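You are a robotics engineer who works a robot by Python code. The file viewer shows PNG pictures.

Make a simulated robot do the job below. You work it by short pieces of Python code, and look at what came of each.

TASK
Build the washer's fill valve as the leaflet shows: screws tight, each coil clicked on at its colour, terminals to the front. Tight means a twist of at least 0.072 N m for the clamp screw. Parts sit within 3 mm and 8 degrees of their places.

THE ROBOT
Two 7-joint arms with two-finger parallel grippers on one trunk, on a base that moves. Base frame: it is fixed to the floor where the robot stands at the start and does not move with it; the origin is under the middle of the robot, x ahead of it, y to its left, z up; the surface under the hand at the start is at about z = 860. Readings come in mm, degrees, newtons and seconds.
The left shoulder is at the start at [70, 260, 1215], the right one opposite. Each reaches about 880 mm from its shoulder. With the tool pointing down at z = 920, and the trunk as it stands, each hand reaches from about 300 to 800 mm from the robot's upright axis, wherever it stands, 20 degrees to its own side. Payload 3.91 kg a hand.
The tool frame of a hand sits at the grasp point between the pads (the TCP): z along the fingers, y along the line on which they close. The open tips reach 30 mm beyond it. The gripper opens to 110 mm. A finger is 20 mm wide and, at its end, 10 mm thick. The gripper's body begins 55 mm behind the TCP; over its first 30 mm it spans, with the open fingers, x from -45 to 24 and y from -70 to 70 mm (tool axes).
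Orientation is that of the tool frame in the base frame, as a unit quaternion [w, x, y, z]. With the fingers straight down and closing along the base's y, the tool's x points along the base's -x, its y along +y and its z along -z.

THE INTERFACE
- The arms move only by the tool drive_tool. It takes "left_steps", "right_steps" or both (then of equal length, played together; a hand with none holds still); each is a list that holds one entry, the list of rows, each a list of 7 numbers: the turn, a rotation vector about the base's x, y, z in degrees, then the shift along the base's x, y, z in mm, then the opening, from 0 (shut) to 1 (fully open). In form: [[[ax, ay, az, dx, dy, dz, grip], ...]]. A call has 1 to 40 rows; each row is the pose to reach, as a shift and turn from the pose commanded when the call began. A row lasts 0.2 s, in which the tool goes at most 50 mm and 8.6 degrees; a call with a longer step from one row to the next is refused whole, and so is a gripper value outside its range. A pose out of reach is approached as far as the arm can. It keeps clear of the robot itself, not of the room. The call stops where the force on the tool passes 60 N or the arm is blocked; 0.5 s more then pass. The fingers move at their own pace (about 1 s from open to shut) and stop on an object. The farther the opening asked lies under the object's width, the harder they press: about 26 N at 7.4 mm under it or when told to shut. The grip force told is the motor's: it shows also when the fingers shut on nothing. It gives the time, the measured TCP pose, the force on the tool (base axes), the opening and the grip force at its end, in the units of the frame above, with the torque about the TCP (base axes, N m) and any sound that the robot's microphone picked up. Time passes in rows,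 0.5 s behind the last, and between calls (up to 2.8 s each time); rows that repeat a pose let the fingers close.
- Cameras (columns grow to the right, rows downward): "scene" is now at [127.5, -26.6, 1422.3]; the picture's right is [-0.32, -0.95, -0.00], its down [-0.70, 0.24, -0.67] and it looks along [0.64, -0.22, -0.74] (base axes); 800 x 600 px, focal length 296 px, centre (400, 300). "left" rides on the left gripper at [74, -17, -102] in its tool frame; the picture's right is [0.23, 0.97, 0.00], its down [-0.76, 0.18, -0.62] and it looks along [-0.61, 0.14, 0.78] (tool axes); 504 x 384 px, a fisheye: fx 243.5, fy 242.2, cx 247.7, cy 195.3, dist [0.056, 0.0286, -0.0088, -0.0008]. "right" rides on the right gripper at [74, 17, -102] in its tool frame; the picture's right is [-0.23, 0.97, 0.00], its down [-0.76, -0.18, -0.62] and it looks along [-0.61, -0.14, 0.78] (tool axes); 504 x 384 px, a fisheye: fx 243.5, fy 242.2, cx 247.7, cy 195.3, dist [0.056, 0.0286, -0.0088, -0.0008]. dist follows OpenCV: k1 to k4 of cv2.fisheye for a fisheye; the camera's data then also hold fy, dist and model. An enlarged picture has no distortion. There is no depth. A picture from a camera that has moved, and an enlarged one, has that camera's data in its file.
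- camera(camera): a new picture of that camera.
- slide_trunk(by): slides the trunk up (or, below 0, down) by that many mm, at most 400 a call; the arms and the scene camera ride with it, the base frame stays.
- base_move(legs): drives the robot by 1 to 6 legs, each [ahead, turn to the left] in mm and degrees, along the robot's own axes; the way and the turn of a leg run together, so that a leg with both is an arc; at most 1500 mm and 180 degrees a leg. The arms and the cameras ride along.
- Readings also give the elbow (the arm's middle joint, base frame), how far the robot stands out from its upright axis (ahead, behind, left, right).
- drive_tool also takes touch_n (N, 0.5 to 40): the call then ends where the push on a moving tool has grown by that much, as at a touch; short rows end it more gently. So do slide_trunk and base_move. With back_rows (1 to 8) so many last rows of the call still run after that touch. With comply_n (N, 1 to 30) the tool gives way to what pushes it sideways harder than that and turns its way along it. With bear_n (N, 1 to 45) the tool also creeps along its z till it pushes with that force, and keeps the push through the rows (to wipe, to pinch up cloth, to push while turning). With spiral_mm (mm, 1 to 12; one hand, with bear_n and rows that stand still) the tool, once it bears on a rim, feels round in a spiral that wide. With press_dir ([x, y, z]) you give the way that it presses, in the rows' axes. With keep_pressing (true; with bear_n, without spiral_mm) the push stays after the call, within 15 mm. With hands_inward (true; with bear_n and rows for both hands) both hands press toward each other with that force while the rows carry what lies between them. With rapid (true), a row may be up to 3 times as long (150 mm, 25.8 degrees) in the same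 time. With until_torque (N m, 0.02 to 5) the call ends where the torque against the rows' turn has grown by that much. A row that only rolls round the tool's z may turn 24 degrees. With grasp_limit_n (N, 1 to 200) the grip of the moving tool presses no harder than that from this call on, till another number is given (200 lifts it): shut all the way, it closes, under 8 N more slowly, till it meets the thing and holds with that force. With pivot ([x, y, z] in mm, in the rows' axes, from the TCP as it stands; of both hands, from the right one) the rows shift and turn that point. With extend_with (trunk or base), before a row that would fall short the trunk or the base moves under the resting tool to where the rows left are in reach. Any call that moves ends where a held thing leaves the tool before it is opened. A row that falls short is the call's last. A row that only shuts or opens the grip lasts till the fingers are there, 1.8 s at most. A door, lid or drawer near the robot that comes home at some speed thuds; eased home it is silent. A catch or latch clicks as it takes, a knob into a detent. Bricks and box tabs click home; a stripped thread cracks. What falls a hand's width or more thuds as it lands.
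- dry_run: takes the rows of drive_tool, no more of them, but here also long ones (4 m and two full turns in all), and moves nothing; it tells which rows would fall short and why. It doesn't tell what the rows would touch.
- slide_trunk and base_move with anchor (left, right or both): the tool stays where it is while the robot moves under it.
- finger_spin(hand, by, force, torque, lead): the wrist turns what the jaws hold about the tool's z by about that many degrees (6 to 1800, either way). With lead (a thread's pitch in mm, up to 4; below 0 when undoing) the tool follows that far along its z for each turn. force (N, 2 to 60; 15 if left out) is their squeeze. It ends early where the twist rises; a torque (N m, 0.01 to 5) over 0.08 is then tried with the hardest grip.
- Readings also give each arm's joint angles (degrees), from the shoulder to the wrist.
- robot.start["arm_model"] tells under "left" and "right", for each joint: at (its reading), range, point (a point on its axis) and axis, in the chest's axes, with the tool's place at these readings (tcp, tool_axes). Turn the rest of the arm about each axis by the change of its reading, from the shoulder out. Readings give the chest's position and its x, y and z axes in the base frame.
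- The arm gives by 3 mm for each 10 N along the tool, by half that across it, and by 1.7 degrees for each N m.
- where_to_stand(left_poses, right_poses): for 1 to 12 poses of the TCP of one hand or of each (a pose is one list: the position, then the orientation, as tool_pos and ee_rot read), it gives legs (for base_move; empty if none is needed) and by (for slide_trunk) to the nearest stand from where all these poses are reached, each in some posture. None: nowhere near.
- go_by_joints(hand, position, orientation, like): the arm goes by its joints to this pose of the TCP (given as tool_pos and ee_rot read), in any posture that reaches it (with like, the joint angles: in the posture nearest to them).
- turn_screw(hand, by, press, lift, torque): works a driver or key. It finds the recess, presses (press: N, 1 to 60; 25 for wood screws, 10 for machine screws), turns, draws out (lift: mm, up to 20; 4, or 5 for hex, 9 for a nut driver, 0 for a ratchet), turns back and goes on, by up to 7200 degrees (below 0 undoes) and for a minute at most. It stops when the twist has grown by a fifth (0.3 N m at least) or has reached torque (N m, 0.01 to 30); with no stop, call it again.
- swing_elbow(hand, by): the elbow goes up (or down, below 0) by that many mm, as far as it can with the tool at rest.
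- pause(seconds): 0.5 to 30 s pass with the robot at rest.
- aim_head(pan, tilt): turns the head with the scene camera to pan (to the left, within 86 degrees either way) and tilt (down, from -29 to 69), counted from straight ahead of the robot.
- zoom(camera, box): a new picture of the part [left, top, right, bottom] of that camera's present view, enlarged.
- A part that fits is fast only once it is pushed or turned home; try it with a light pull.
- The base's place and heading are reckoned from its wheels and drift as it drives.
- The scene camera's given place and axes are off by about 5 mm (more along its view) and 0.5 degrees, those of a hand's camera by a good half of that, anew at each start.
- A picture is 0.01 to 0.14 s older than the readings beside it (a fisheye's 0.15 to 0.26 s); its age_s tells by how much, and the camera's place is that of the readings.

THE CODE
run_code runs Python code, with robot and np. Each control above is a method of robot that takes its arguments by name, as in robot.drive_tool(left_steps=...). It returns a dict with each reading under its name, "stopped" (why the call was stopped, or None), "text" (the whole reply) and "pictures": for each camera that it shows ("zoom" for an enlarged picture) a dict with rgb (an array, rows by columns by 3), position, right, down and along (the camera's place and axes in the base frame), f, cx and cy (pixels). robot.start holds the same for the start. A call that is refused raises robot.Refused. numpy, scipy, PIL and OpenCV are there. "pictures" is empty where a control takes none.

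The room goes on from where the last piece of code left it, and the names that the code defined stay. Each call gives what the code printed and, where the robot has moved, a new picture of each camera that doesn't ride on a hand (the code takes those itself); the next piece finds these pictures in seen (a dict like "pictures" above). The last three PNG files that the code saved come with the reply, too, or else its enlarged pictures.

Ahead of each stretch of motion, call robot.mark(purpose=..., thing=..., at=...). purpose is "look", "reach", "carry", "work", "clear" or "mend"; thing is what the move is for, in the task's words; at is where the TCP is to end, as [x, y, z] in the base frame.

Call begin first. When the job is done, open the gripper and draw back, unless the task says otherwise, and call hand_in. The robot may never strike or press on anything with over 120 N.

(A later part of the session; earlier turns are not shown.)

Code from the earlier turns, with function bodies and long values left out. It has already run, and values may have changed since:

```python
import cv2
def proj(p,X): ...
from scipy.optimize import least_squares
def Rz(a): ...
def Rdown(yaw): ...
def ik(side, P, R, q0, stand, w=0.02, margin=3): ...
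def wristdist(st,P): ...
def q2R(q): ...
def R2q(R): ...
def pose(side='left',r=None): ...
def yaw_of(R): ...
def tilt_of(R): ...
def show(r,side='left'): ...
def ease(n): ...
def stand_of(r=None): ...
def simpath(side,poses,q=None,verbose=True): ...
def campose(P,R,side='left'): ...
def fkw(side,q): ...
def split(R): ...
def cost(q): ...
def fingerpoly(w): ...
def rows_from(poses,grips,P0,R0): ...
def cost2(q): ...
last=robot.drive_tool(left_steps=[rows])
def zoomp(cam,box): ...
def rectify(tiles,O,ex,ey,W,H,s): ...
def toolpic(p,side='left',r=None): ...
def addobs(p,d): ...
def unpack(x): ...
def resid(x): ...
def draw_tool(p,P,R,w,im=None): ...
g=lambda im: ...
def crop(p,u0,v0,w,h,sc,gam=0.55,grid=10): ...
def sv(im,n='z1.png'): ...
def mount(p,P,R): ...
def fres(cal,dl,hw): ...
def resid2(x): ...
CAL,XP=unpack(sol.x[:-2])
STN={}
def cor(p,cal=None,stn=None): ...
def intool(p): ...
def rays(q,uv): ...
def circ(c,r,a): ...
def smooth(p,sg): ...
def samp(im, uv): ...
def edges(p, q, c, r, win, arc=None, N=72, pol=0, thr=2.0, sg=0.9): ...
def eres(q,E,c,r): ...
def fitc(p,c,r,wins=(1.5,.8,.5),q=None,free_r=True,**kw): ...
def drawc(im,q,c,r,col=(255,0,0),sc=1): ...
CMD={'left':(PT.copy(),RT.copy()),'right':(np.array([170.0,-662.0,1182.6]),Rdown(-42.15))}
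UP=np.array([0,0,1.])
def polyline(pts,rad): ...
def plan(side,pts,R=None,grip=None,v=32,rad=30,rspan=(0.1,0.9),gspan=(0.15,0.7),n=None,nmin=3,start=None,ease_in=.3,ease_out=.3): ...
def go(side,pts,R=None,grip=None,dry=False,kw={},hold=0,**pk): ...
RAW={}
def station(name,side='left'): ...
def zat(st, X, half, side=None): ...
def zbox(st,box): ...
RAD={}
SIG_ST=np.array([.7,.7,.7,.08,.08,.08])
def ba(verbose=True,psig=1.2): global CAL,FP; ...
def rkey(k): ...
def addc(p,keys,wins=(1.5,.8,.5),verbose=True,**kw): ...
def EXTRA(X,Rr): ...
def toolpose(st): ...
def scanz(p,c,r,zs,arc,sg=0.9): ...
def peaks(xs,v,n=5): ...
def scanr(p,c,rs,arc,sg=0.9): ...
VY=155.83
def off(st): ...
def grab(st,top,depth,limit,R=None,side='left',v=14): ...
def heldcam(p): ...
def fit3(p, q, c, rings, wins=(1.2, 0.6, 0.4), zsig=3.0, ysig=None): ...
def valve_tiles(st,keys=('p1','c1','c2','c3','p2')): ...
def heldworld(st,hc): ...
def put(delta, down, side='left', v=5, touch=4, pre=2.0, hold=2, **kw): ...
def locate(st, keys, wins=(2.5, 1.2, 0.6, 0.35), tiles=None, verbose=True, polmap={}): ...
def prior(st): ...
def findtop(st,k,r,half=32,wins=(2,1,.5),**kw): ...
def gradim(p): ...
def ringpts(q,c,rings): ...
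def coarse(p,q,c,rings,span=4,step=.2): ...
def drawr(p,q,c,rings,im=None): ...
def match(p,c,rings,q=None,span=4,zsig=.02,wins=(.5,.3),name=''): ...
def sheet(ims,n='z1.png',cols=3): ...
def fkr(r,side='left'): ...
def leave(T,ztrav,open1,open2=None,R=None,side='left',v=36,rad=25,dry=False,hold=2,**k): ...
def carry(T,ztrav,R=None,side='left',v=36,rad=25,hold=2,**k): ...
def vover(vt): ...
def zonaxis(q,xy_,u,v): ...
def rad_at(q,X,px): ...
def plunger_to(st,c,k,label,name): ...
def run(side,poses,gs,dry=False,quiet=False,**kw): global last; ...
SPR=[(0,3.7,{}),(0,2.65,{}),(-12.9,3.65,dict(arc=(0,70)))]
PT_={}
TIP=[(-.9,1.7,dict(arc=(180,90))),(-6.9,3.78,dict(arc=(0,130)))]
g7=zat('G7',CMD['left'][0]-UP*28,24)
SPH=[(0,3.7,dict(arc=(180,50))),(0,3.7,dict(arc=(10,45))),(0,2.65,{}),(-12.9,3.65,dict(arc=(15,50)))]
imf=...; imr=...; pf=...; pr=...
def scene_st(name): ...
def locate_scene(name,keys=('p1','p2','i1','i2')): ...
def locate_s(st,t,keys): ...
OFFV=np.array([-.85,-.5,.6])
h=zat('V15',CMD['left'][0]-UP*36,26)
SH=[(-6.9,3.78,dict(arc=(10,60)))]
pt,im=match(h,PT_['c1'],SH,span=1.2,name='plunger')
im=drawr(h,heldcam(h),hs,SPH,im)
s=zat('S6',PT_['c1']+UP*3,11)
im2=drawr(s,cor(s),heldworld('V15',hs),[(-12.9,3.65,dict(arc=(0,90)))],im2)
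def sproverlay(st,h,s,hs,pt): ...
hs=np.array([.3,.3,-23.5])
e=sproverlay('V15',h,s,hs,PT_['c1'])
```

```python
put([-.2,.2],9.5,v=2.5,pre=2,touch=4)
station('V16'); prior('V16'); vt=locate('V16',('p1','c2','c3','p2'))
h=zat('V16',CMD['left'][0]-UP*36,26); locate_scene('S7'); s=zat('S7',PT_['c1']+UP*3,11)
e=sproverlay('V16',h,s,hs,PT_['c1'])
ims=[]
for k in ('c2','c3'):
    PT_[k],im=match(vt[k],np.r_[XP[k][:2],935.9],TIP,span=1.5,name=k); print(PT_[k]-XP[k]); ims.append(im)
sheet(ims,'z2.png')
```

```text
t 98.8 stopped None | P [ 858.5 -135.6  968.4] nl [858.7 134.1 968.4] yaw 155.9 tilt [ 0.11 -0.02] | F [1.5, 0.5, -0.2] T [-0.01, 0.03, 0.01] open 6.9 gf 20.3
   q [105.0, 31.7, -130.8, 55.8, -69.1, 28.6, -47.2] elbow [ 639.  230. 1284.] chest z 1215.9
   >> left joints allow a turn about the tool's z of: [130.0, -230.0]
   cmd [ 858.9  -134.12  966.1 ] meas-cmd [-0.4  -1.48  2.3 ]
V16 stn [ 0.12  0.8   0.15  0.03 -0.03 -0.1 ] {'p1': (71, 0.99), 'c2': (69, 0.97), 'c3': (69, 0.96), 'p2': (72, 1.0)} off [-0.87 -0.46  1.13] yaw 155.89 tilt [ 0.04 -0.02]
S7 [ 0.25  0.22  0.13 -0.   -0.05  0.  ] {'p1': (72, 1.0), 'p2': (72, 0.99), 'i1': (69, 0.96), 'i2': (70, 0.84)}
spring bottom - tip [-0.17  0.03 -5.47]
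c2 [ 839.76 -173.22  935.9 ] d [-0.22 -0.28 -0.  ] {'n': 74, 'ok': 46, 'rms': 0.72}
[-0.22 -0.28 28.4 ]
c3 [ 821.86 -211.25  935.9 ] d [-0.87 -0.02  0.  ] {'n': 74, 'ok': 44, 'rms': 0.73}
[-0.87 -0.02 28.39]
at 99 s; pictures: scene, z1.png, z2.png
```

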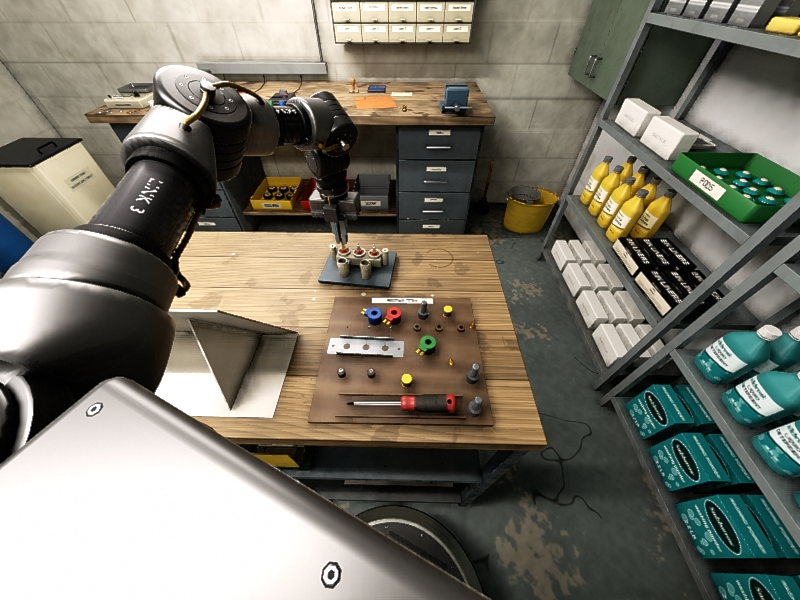

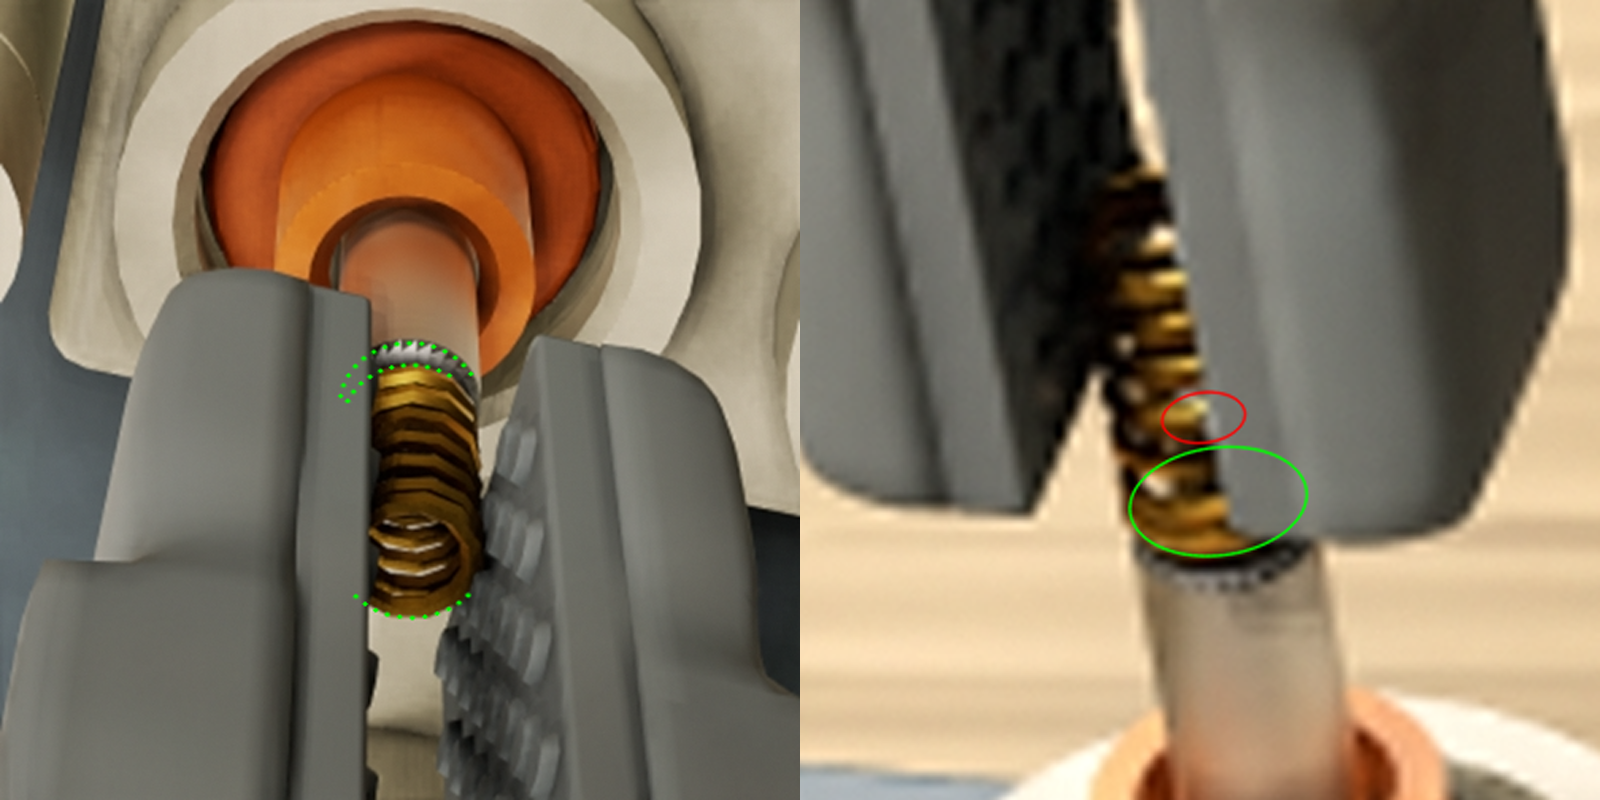

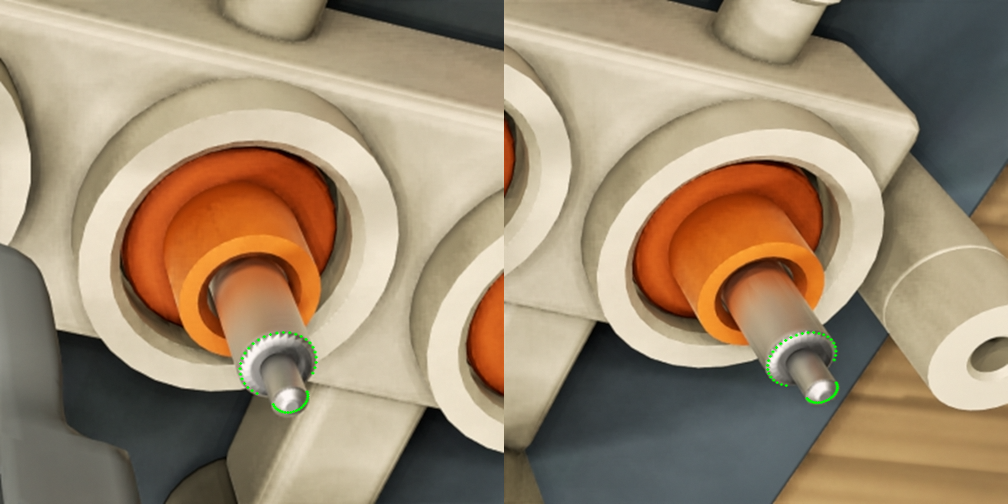

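```python
CMD['left'][0][2]+=0.9
robot.mark(purpose="reach", thing="second spring", at=(XP['sprC']+UP*22).round().tolist())
leave(XP['sprC']+UP*(30+9),1003,15,15,rad=20)
station('P8'); prior('P8'); p=zat('P8',XP['sprC']-UP*5,30)
c,im=match(p,XP['sprC'],SPR,span=3,name='sprC')
scene_st('S8'); s5=zat('S8',[XP['c1']+UP*22,XP['c3']+UP*22],16)
sheet([cv2.resize(im,(600,600)),s5['rgb']])
```

```text
t 104.4 stopped None | P [ 474.3 -288.7  921. ] nl [ 540.  -129.4  921. ] yaw 155.9 tilt [ 0. -0.] | F [-0.2, -0.2, 0.3] T [0.0, 0.0, -0.03] open 14.8 gf 0.0
   q [102.6, 7.9, -114.5, 108.1, -64.7, 5.0, 26.5] elbow [ 615.   70. 1284.] chest z 1215.1
   >> left joints allow a turn about the tool's z of: [210.0, -150.0]
   cmd [ 473.16 -289.49  920.45] meas-cmd [1.14 0.79 0.55]
sprC [ 472.29 -290.16  881.45] d [-0.87 -0.67  0.  ] {'n': 151, 'ok': 90, 'rms': 0.77}
at 104 s; pictures: scene, z1.png
```

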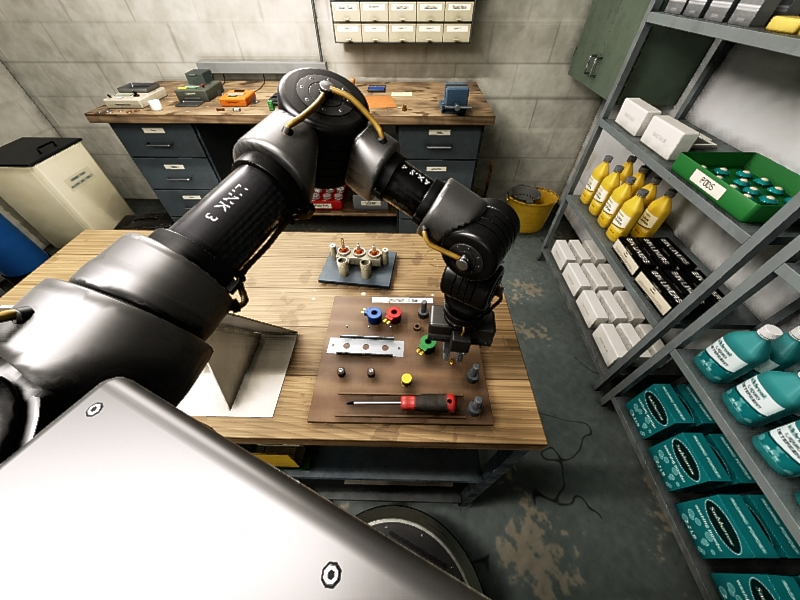

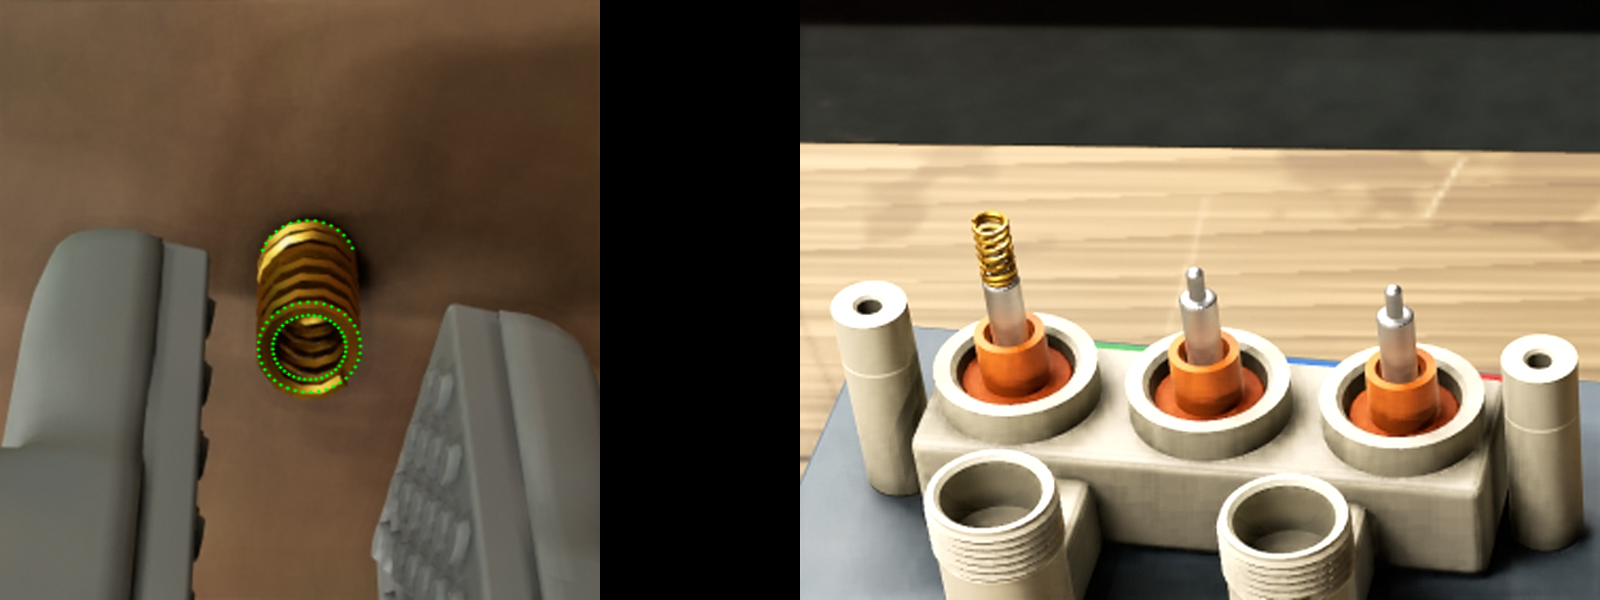

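```python
def spring_to(st,c,k,label,name,R=None):
    grab(st,np.r_[c[:2],882.0],8,6,v=12)
    assert 5<last['left_opening']<9
    zt=(last['left_tool_pos'][2]+fkr(last)[2]+CMD['left'][0][2]+.6)/3; print('grasp z',zt)
    station(name+'g'); g=zat(name+'g',CMD['left'][0]-UP*28,24)
    hs,im=match(g,np.array([0,.25,881.45-zt]),SPH,q=heldcam(g),span=1.2,name='held spring'); hs[1]=.3
    robot.mark(purpose="carry", thing=label, at=(PT_[k]+UP*31).round().tolist())
    carry(PT_[k]+UP*(3.5+13.3-hs[2])-Rz(VY)@np.r_[hs[:2],0]-OFFV,1005,R)
    return (hs,)+spring_look(name,k,hs)
def spring_look(name,k,hs):
    station(name); prior(name); vt=locate(name,[x for x in ('p1','c1','c2','c3','p2') if x!=k])
    h=zat(name,CMD['left'][0]-UP*36,26); locate_scene(name+'s'); s=zat(name+'s',PT_[k]+UP*3,11)
    return sproverlay(name,h,s,hs,PT_[k]),h,s,vt
OFFV=np.array([-.85,-.45,.6])
hs,e,h,s,vt=spring_to('P8',c,'c2',"second spring onto the middle plunger",'V17')
```

```text
t 106.5 stopped None | P [ 471.7 -291.5  904.8] nl [ 538.3 -132.9  904.8] yaw 155.9 tilt [ 0. -0.] | F [0.6, -0.8, -0.1] T [0.02, -0.02, -0.01] open 6.7 gf 19.6
   q [100.6, 7.1, -115.3, 106.9, -64.2, 3.3, 26.2] elbow [ 615.   69. 1270.] chest z 1215.1
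   >> left joints allow a turn about the tool's z of: [200.0, -150.0]
   cmd [ 471.9  -290.34  903.67] meas-cmd [-0.2  -1.16  1.13]
grasp z 904.7891877837757
held spring [ -1.17   0.3  -23.34] d [-1.17  0.05  0.  ] {'n': 114, 'ok': 64, 'rms': 0.75}
t 111.4 stopped None | P [ 838.4 -171.8  974.7] nl [850.7  93.5 974.7] yaw 155.9 tilt [ 0. -0.] | F [-0.3, 0.3, -0.3] T [-0.02, -0.01, -0.04] open 6.7 gf 19.5
   q [106.5, 27.3, -133.0, 57.1, -67.2, 31.0, -41.5] elbow [ 640.  204. 1292.] chest z 1214.2
   >> left joints allow a turn about the tool's z of: [140.0, -220.0]
   cmd [ 839.67 -172.02  975.44] meas-cmd [-1.27  0.22 -0.74]
V17 stn [ 0.33 -0.01  0.03 -0.   -0.09 -0.1 ] {'p1': (72, 0.99), 'c1': (68, 0.94), 'c3': (69, 0.99), 'p2': (71, 0.99)} off [-0.84 -0.52  0.15] yaw 155.85 tilt [0.01 0.11]
V17s [ 0.18 -0.02 -0.04 -0.03 -0.05 -0.  ] {'p1': (72, 1.0), 'p2': (72, 1.0), 'i1': (68, 0.99), 'i2': (69, 0.87)}
spring bottom - tip [ 0.02 -0.    3.05]
at 111 s; pictures: scene, z1.png
```

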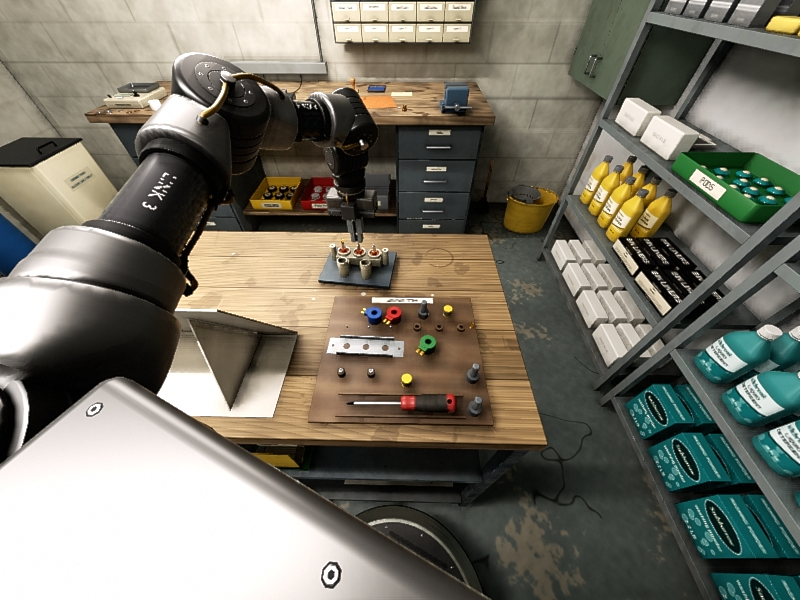

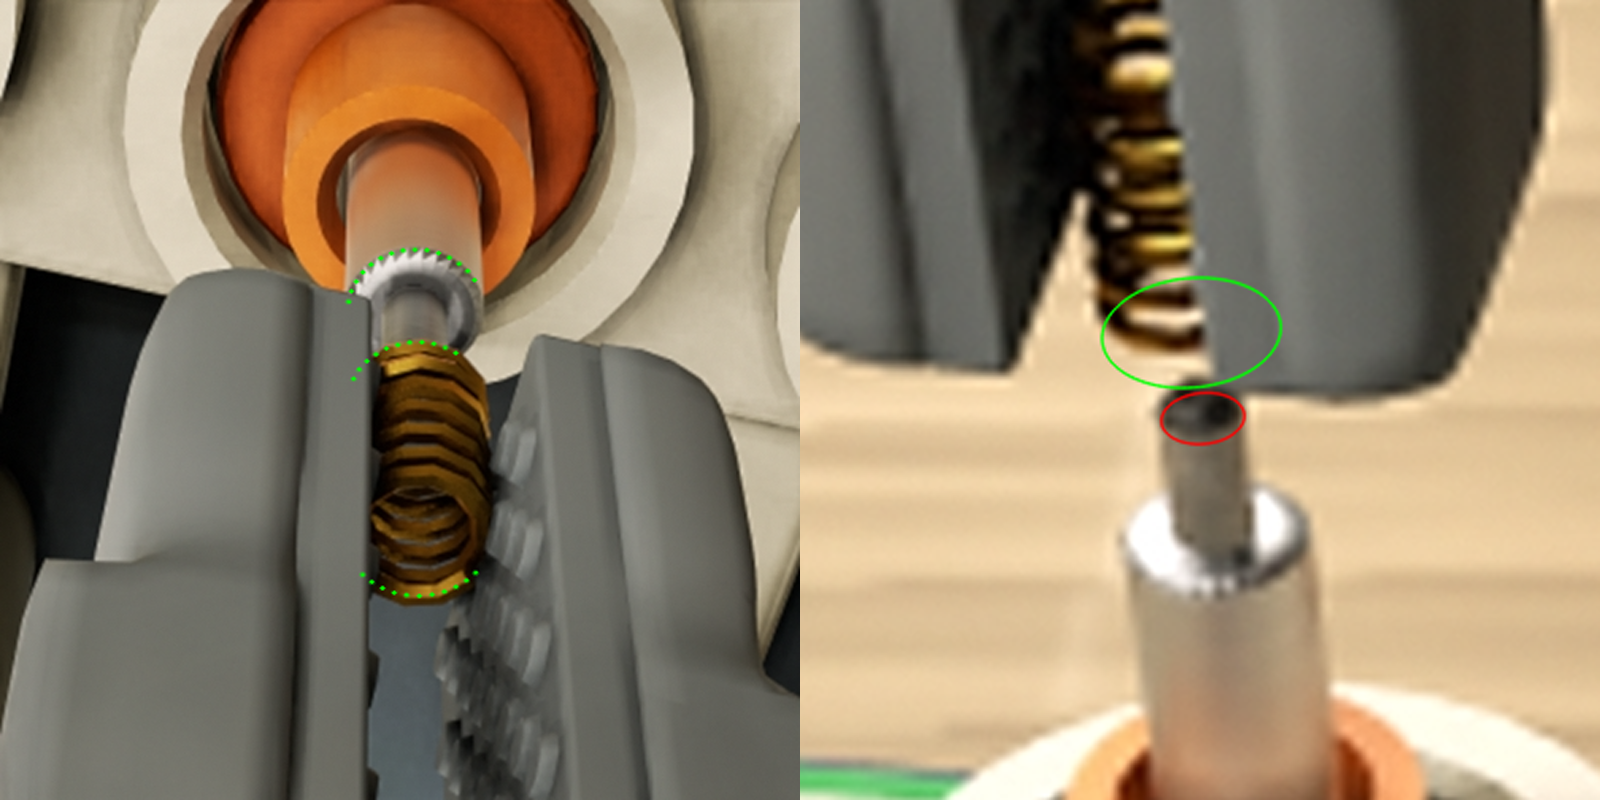

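```python
put([-.15,.1],8.9,v=2.5,pre=2,touch=4)
e,h,s,vt=spring_look('V18','c2',hs)
PT_['c3'],im=match(vt['c3'],PT_['c3'],TIP,span=.6,name='c3'); print(PT_['c3']-XP['c3']); sheet([vt['c1']['rgb'],im],'z2.png')
```

```text
t 113.2 stopped None | P [ 839.5 -171.7  967.9] nl [851.7  93.9 967.9] yaw 155.9 tilt [ 0. -0.] | F [-0.8, 0.5, 0.9] T [-0.01, 0.0, 0.01] open 6.7 gf 19.2
   q [104.9, 27.9, -129.9, 56.2, -69.2, 28.8, -43.0] elbow [ 638.  208. 1283.] chest z 1212.0
   >> left joints allow a turn about the tool's z of: [140.0, -220.0]
   cmd [ 839.52 -171.92  966.54] meas-cmd [-0.02  0.22  1.36]
V18 stn [ 0.67  0.3   0.5  -0.05 -0.06  0.01] {'p1': (71, 1.0), 'c1': (69, 0.93), 'c3': (68, 0.91), 'p2': (71, 0.99)} off [-0.9   0.22  1.09] yaw 155.85 tilt [-0.01  0.1 ]
V18s [ 0.13 -0.05 -0.05 -0.03 -0.04 -0.01] {'p1': (72, 1.0), 'p2': (72, 1.0), 'i1': (69, 0.97), 'i2': (70, 0.83)}
spring bottom - tip [-0.21  0.83 -4.91]
c3 [ 821.61 -211.27  935.9 ] d [-0.25 -0.02  0.  ] {'n': 78, 'ok': 51, 'rms': 0.71}
[-1.12 -0.04 28.39]
at 113 s; pictures: scene, z1.png, z2.png
```

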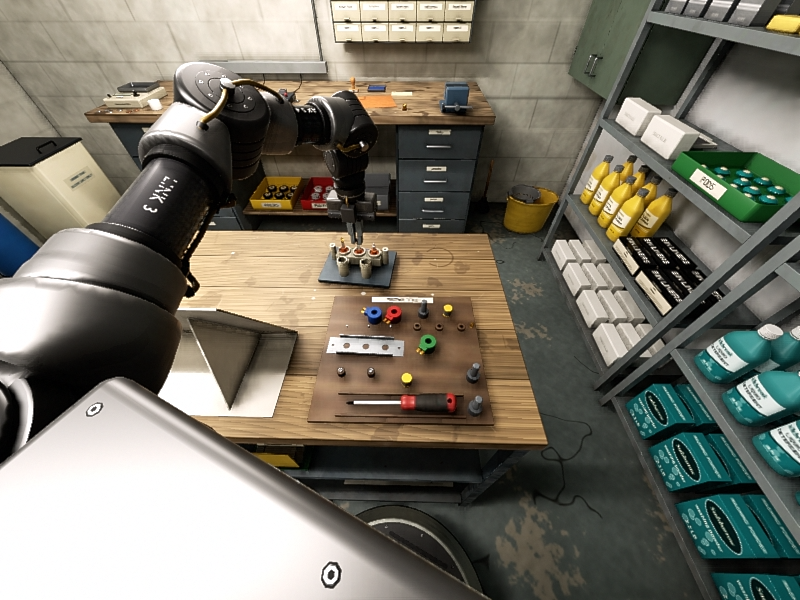

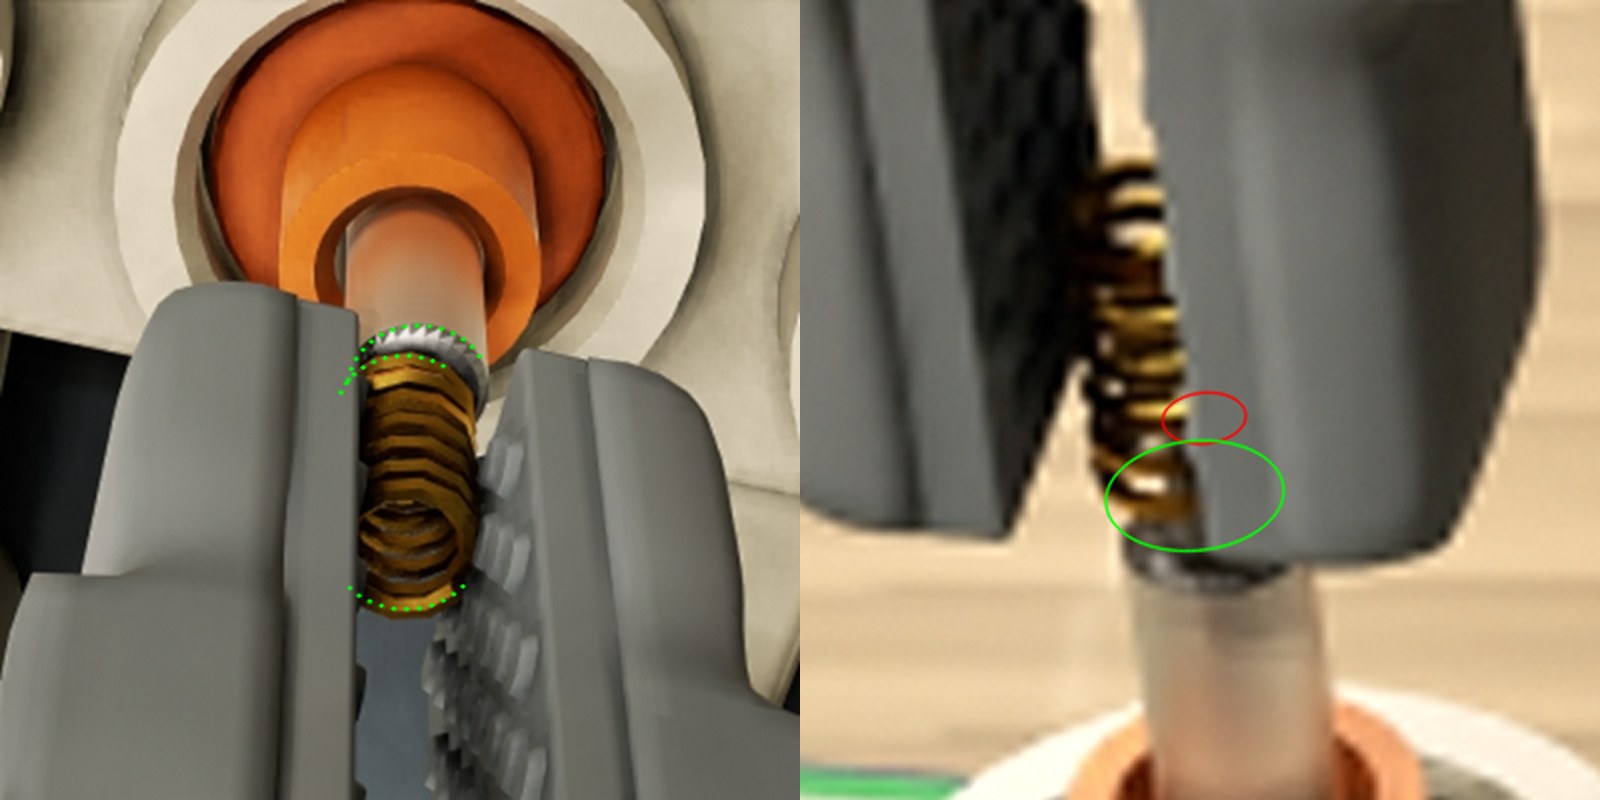

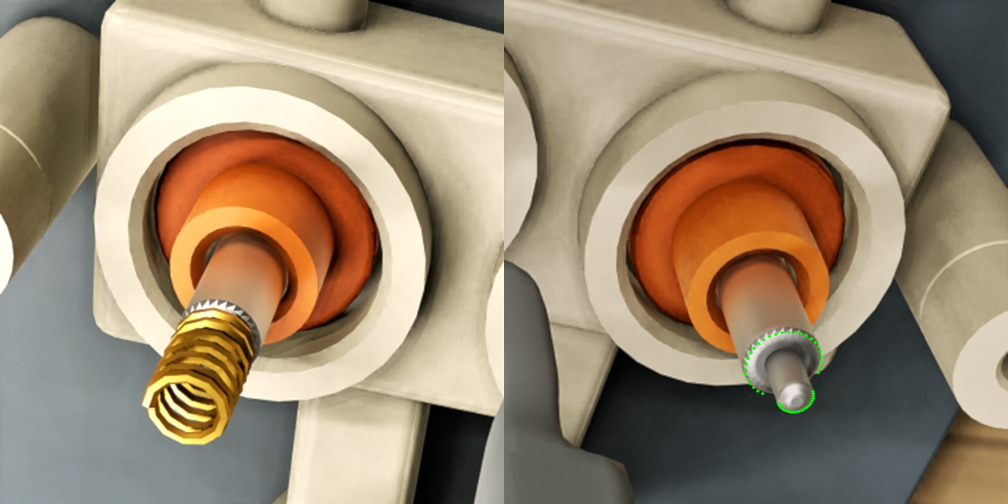

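```python
XP['sprB']=np.array([545.4,-370.4,881.45])
robot.mark(purpose="reach", thing="third spring", at=(XP['sprB']+UP*22).round().tolist())
leave(XP['sprB']+UP*(30+9),1003,15,15,R=Rdown(104),rad=20)
station('P9'); prior('P9'); p=zat('P9',XP['sprB']-UP*5,50)
c,im=match(p,XP['sprB'],SPR,span=3,name='sprB')
scene_st('S9'); s5=zat('S9',[XP['c1']+UP*22,XP['c3']+UP*22],16)
sheet([cv2.resize(im,(600,600)),s5['rgb']])
```

```text
t 118.2 stopped None | P [ 544.5 -370.6  921.1] nl [ 631.9 -185.9  921.1] yaw 103.8 tilt [ 0. -0.] | F [0.3, -0.1, -0.3] T [0.0, 0.04, -0.02] open 14.8 gf 0.0
   q [101.4, 2.0, -118.4, 79.4, -64.3, 16.2, -45.8] elbow [ 602.   37. 1271.] chest z 1211.9
   >> left joints allow a turn about the tool's z of: [140.0, -220.0]
   cmd [ 545.4  -370.4   920.45] meas-cmd [-0.9  -0.2   0.65]
sprB [ 545.94 -369.92  881.45] d [ 0.54  0.48 -0.  ] {'n': 131, 'ok': 103, 'rms': 0.61}
at 118 s; pictures: scene, z1.png
```

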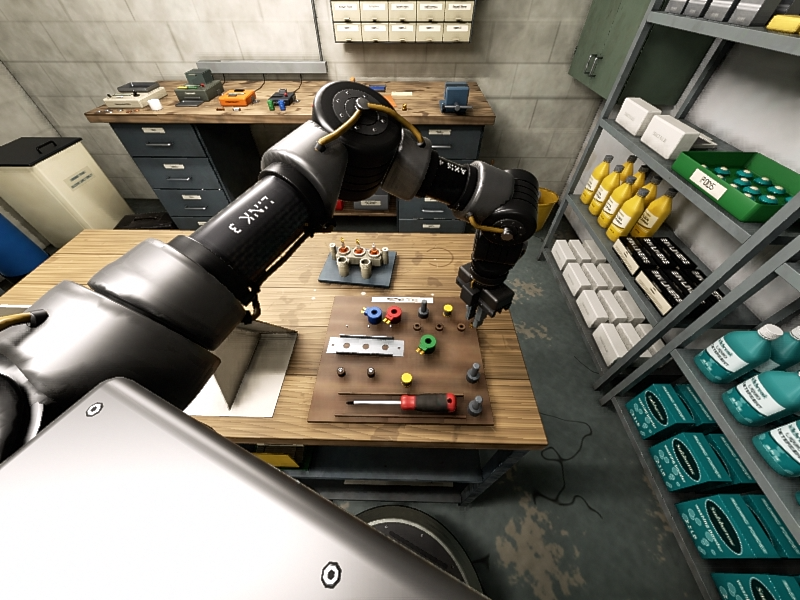

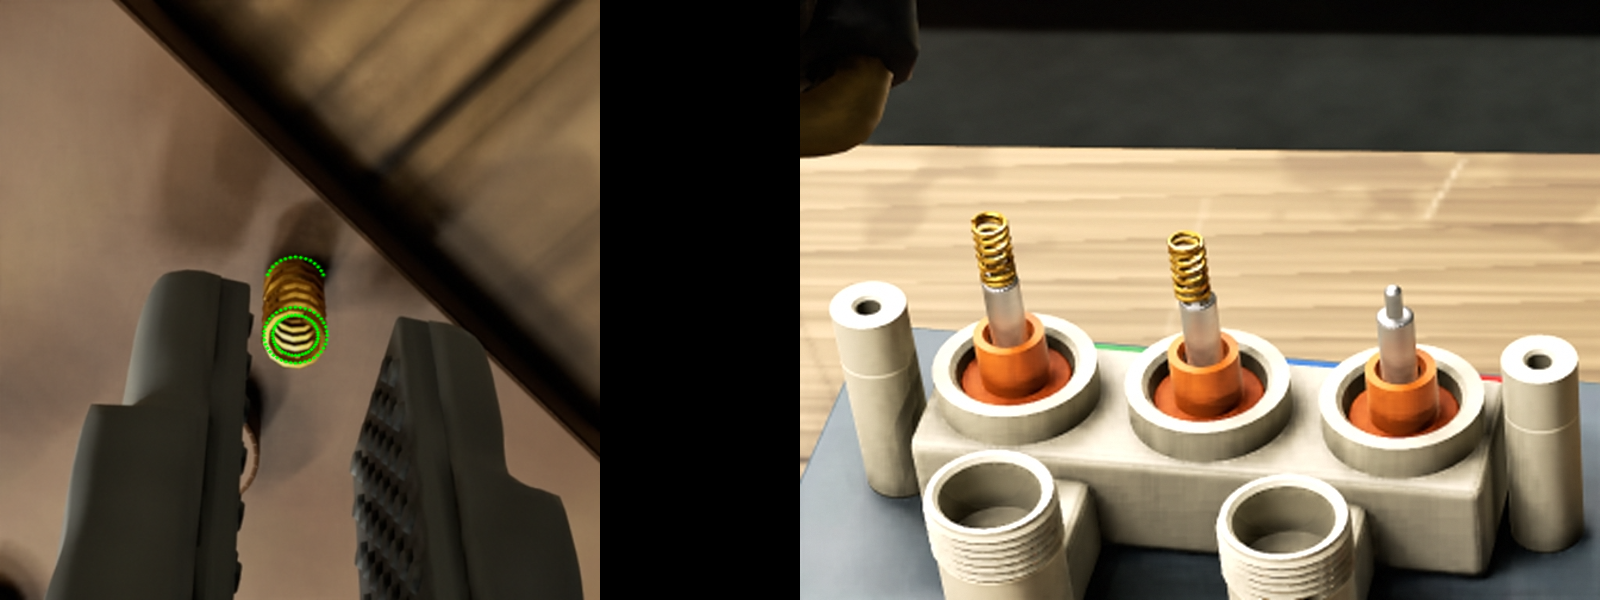

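```python
OFFV=np.array([-1.3,-.15,.7]); PT_['c3']=np.array([821.75,-211.26,935.9])
hs,e,h,s,vt=spring_to('P9',c-np.r_[.25*(c-XP['sprB']-off('P9'))[:2],0],'c3',"third spring onto the right plunger",'V19',R=Rdown(VY))
```

```text
t 120.2 stopped None | P [ 546.2 -370.2  903. ] nl [ 633.4 -185.   903. ] yaw 103.8 tilt [ 0. -0.] | F [-0.2, -0.3, 0.2] T [-0.02, 0.0, 0.0] open 6.7 gf 17.7
   q [99.6, 1.8, -119.2, 78.4, -63.4, 15.0, -46.4] elbow [ 602.   35. 1260.] chest z 1211.9
   >> left joints allow a turn about the tool's z of: [140.0, -220.0]
   cmd [ 545.95 -370.07  903.67] meas-cmd [ 0.25 -0.13 -0.67]
grasp z 903.3992132381117
held spring [  1.13   1.38 -21.95] d [ 1.13  1.13 -0.  ] {'n': 99, 'ok': 50, 'rms': 0.79}
t 124.5 stopped None | P [ 825.5 -212.7  973.7] nl [851.   50.6 973.7] yaw 155.9 tilt [-0.25 -0.06] | F [-0.1, -0.2, 0.3] T [-0.01, 0.0, 0.0] open 6.8 gf 17.6
   q [104.0, 22.2, -129.0, 51.2, -71.0, 31.0, -42.3] elbow [ 636.  168. 1281.] chest z 1211.5
   >> left joints allow a turn about the tool's z of: [140.0, -220.0]
   cmd [ 824.21 -211.3   973.95] meas-cmd [ 1.29 -1.4  -0.25]
V19 stn [-0.03 -0.83  1.66  0.06 -0.02 -0.05] {'p1': (72, 1.0), 'c1': (68, 1.0), 'c2': (71, 0.9), 'p2': (71, 0.99)} off [-0.03 -0.68  0.21] yaw 155.85 tilt [-0.19  0.07]
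V19s [ 0.21  0.08  0.1  -0.02 -0.05 -0.  ] {'p1': (72, 0.99), 'p2': (72, 0.99), 'i1': (69, 0.97), 'i2': (70, 0.96)}
spring bottom - tip [ 1.15 -0.49  3.01]
at 125 s; pictures: scene, z1.png
```

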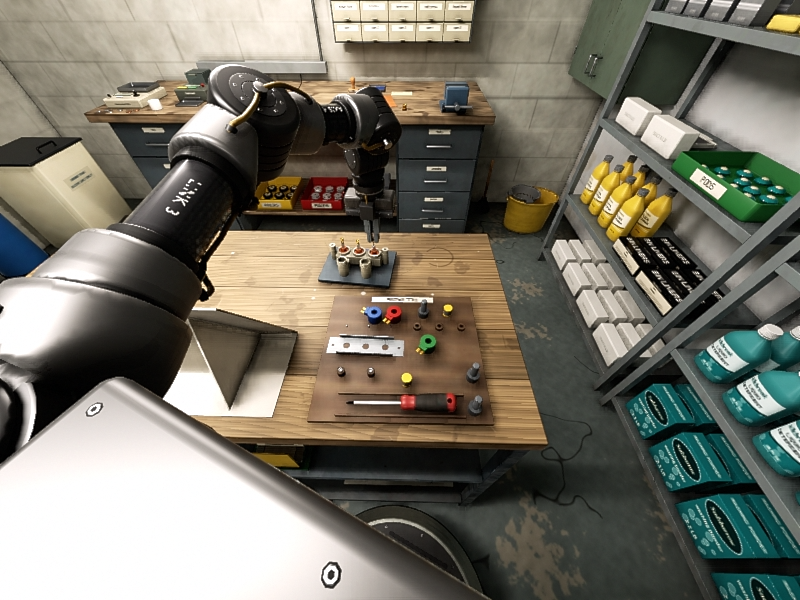

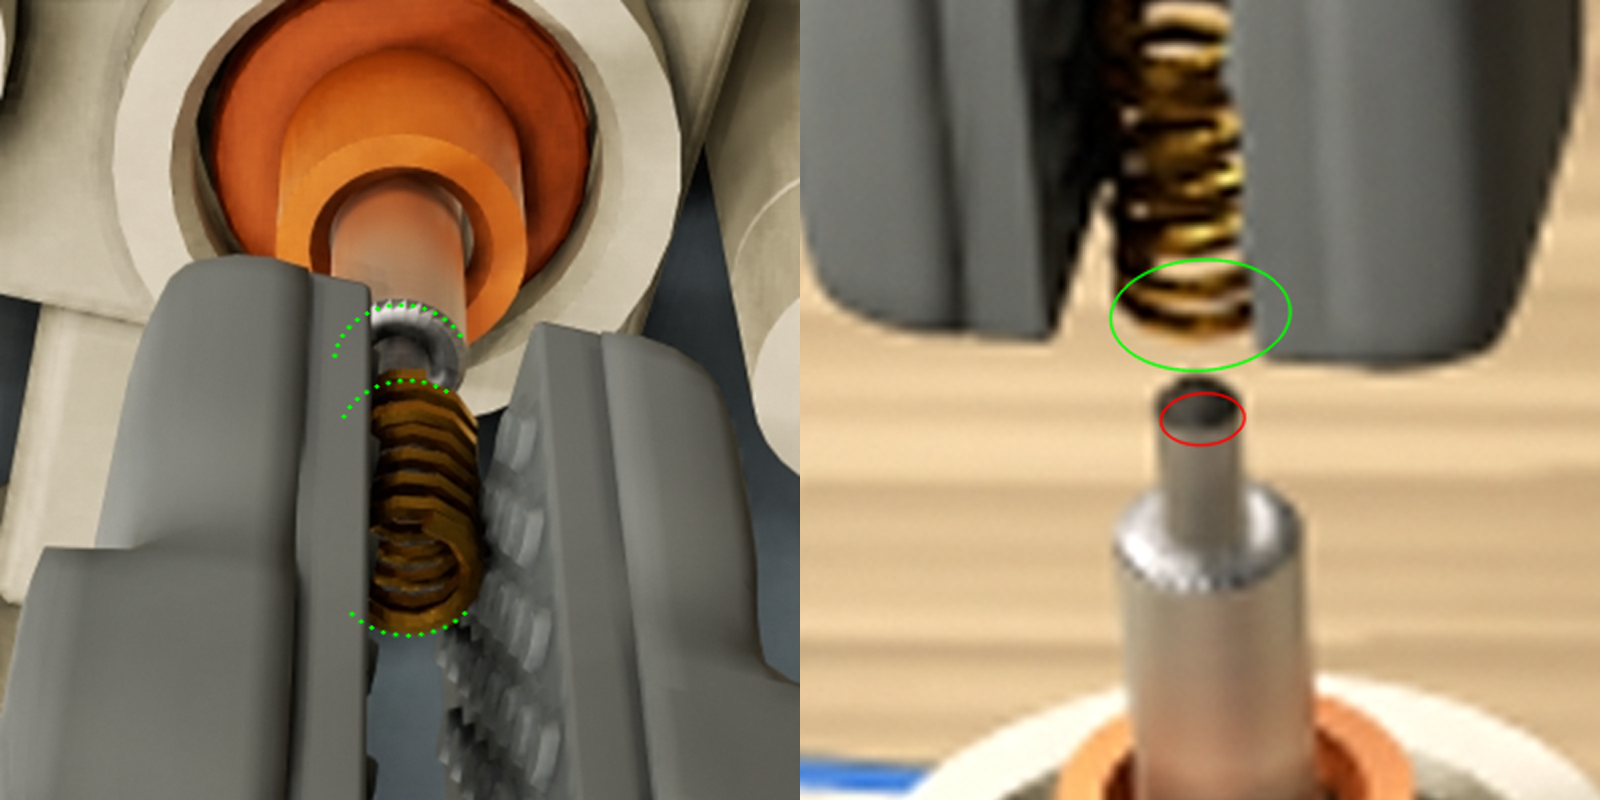

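```python
hs[0]=.8; PT_['c3'][:2]+=[.4,.1]
put([-.65,.45],9.0,v=2.3,pre=1.5,touch=4)
e,h,s,vt=spring_look('V20','c3',hs)
```

```text
t 126.5 stopped None | P [ 823.  -211.9  965.8] nl [848.3  50.6 965.8] yaw 155.9 tilt [-0.14 -0.09] | F [-0.3, -0.3, 0.3] T [-0.05, 0.01, -0.01] open 6.8 gf 17.4
   q [103.2, 22.6, -128.5, 51.8, -70.3, 30.0, -41.8] elbow [ 638.  170. 1274.] chest z 1211.5
   >> left joints allow a turn about the tool's z of: [140.0, -220.0]
   cmd [ 823.56 -210.85  964.95] meas-cmd [-0.56 -1.05  0.85]
V20 stn [-0.28  0.19  1.02 -0.02 -0.16  0.03] {'p1': (72, 1.0), 'c1': (70, 0.96), 'c2': (69, 0.97), 'p2': (69, 0.96)} off [-0.33 -0.04  0.86] yaw 155.82 tilt [-0.2   0.08]
V20s [ 0.15  0.04  0.07 -0.02 -0.04 -0.01] {'p1': (72, 1.0), 'p2': (72, 1.0), 'i1': (70, 0.96), 'i2': (70, 0.97)}
spring bottom - tip [ 0.1   0.38 -5.34]
at 127 s; pictures: scene, z1.png
```

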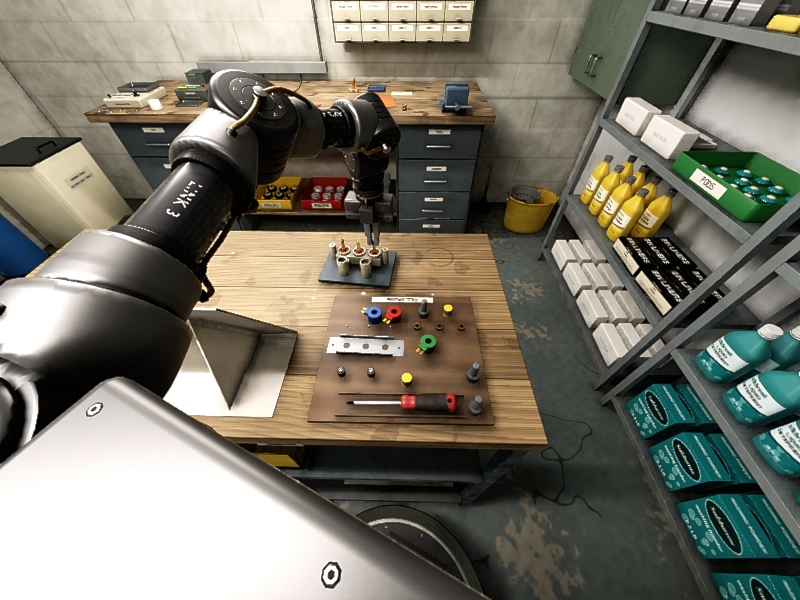

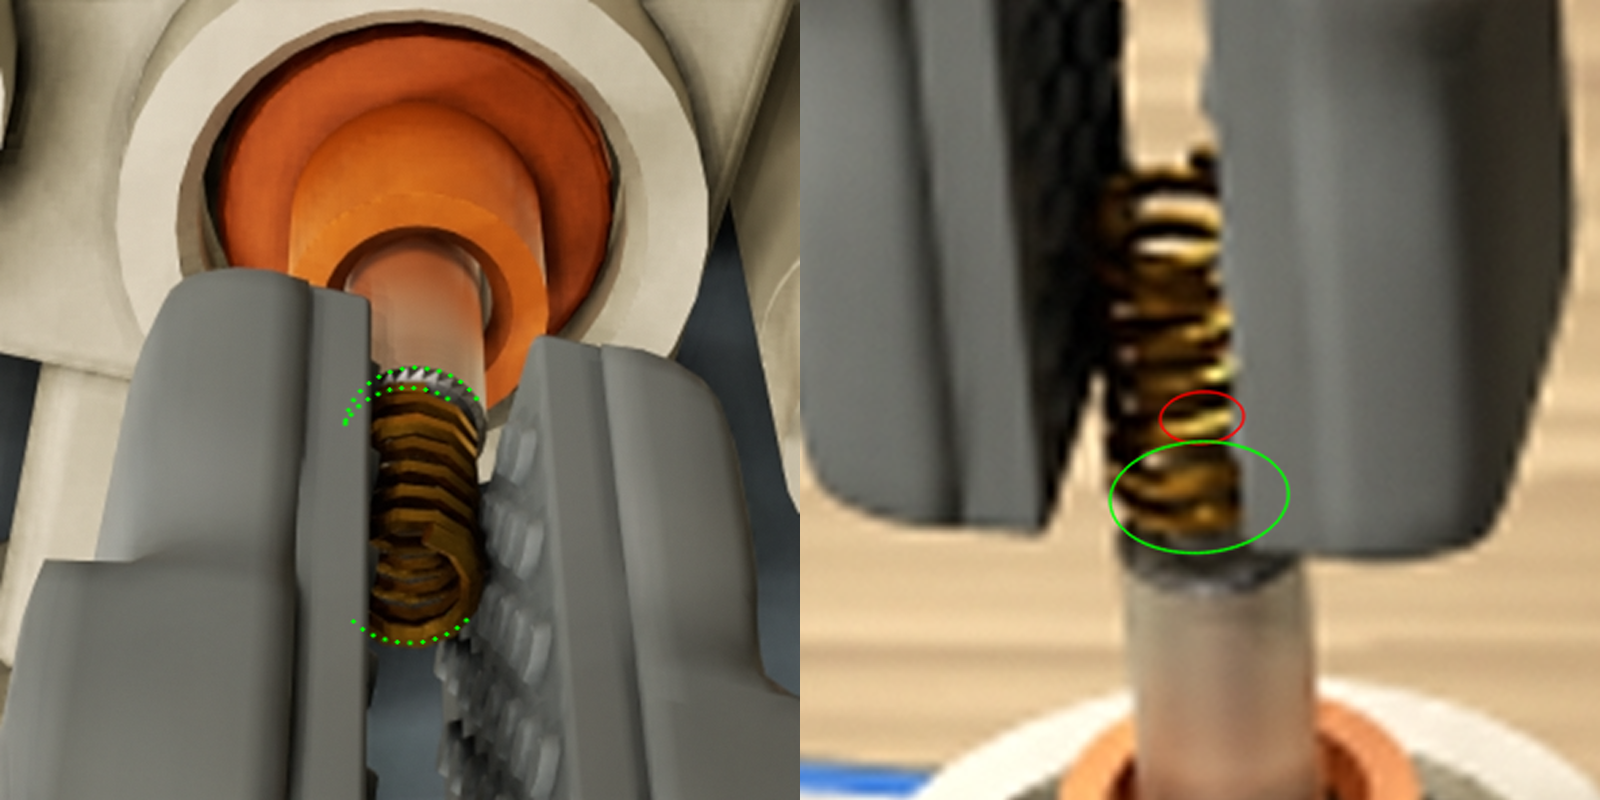

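```python
print(XP['tubeA'],XP['tubeB'],XP['tubeC'])
robot.mark(purpose="reach", thing="first guide tube", at=(XP['tubeA']+UP*12).round().tolist())
leave(XP['tubeA']+UP*(30+8),1003,15,22,rad=20)
station('P10'); prior('P10'); p10=zat('P10',XP['tubeA']-UP*20,42)
scene_st('S10'); s5=zat('S10',[XP['c1']+UP*22,XP['c3']+UP*22],16)
sheet([crop(p10,0,0,504,504,1.8,gam=.8,grid=50),s5['rgb']])
```

```text
[ 610.09 -275.58  917.12] [ 429.62 -314.74  917.14] [ 369.99 -289.4   917.14]
t 130.3 stopped None | P [ 608.6 -275.6  954.9] nl [663.8 -75.8 954.9] yaw 155.9 tilt [-0.2   0.16] | F [0.6, -0.6, 0.2] T [0.01, -0.03, 0.02] open 21.8 gf 0.0
   q [106.7, 19.0, -118.2, 95.0, -66.2, 13.9, 2.9] elbow [ 628.  145. 1303.] chest z 1213.7
   >> left joints allow a turn about the tool's z of: [180.0, -170.0]
   cmd [ 610.09 -275.58  955.12] meas-cmd [-1.49 -0.02 -0.22]
at 130 s; pictures: scene, z1.png
```

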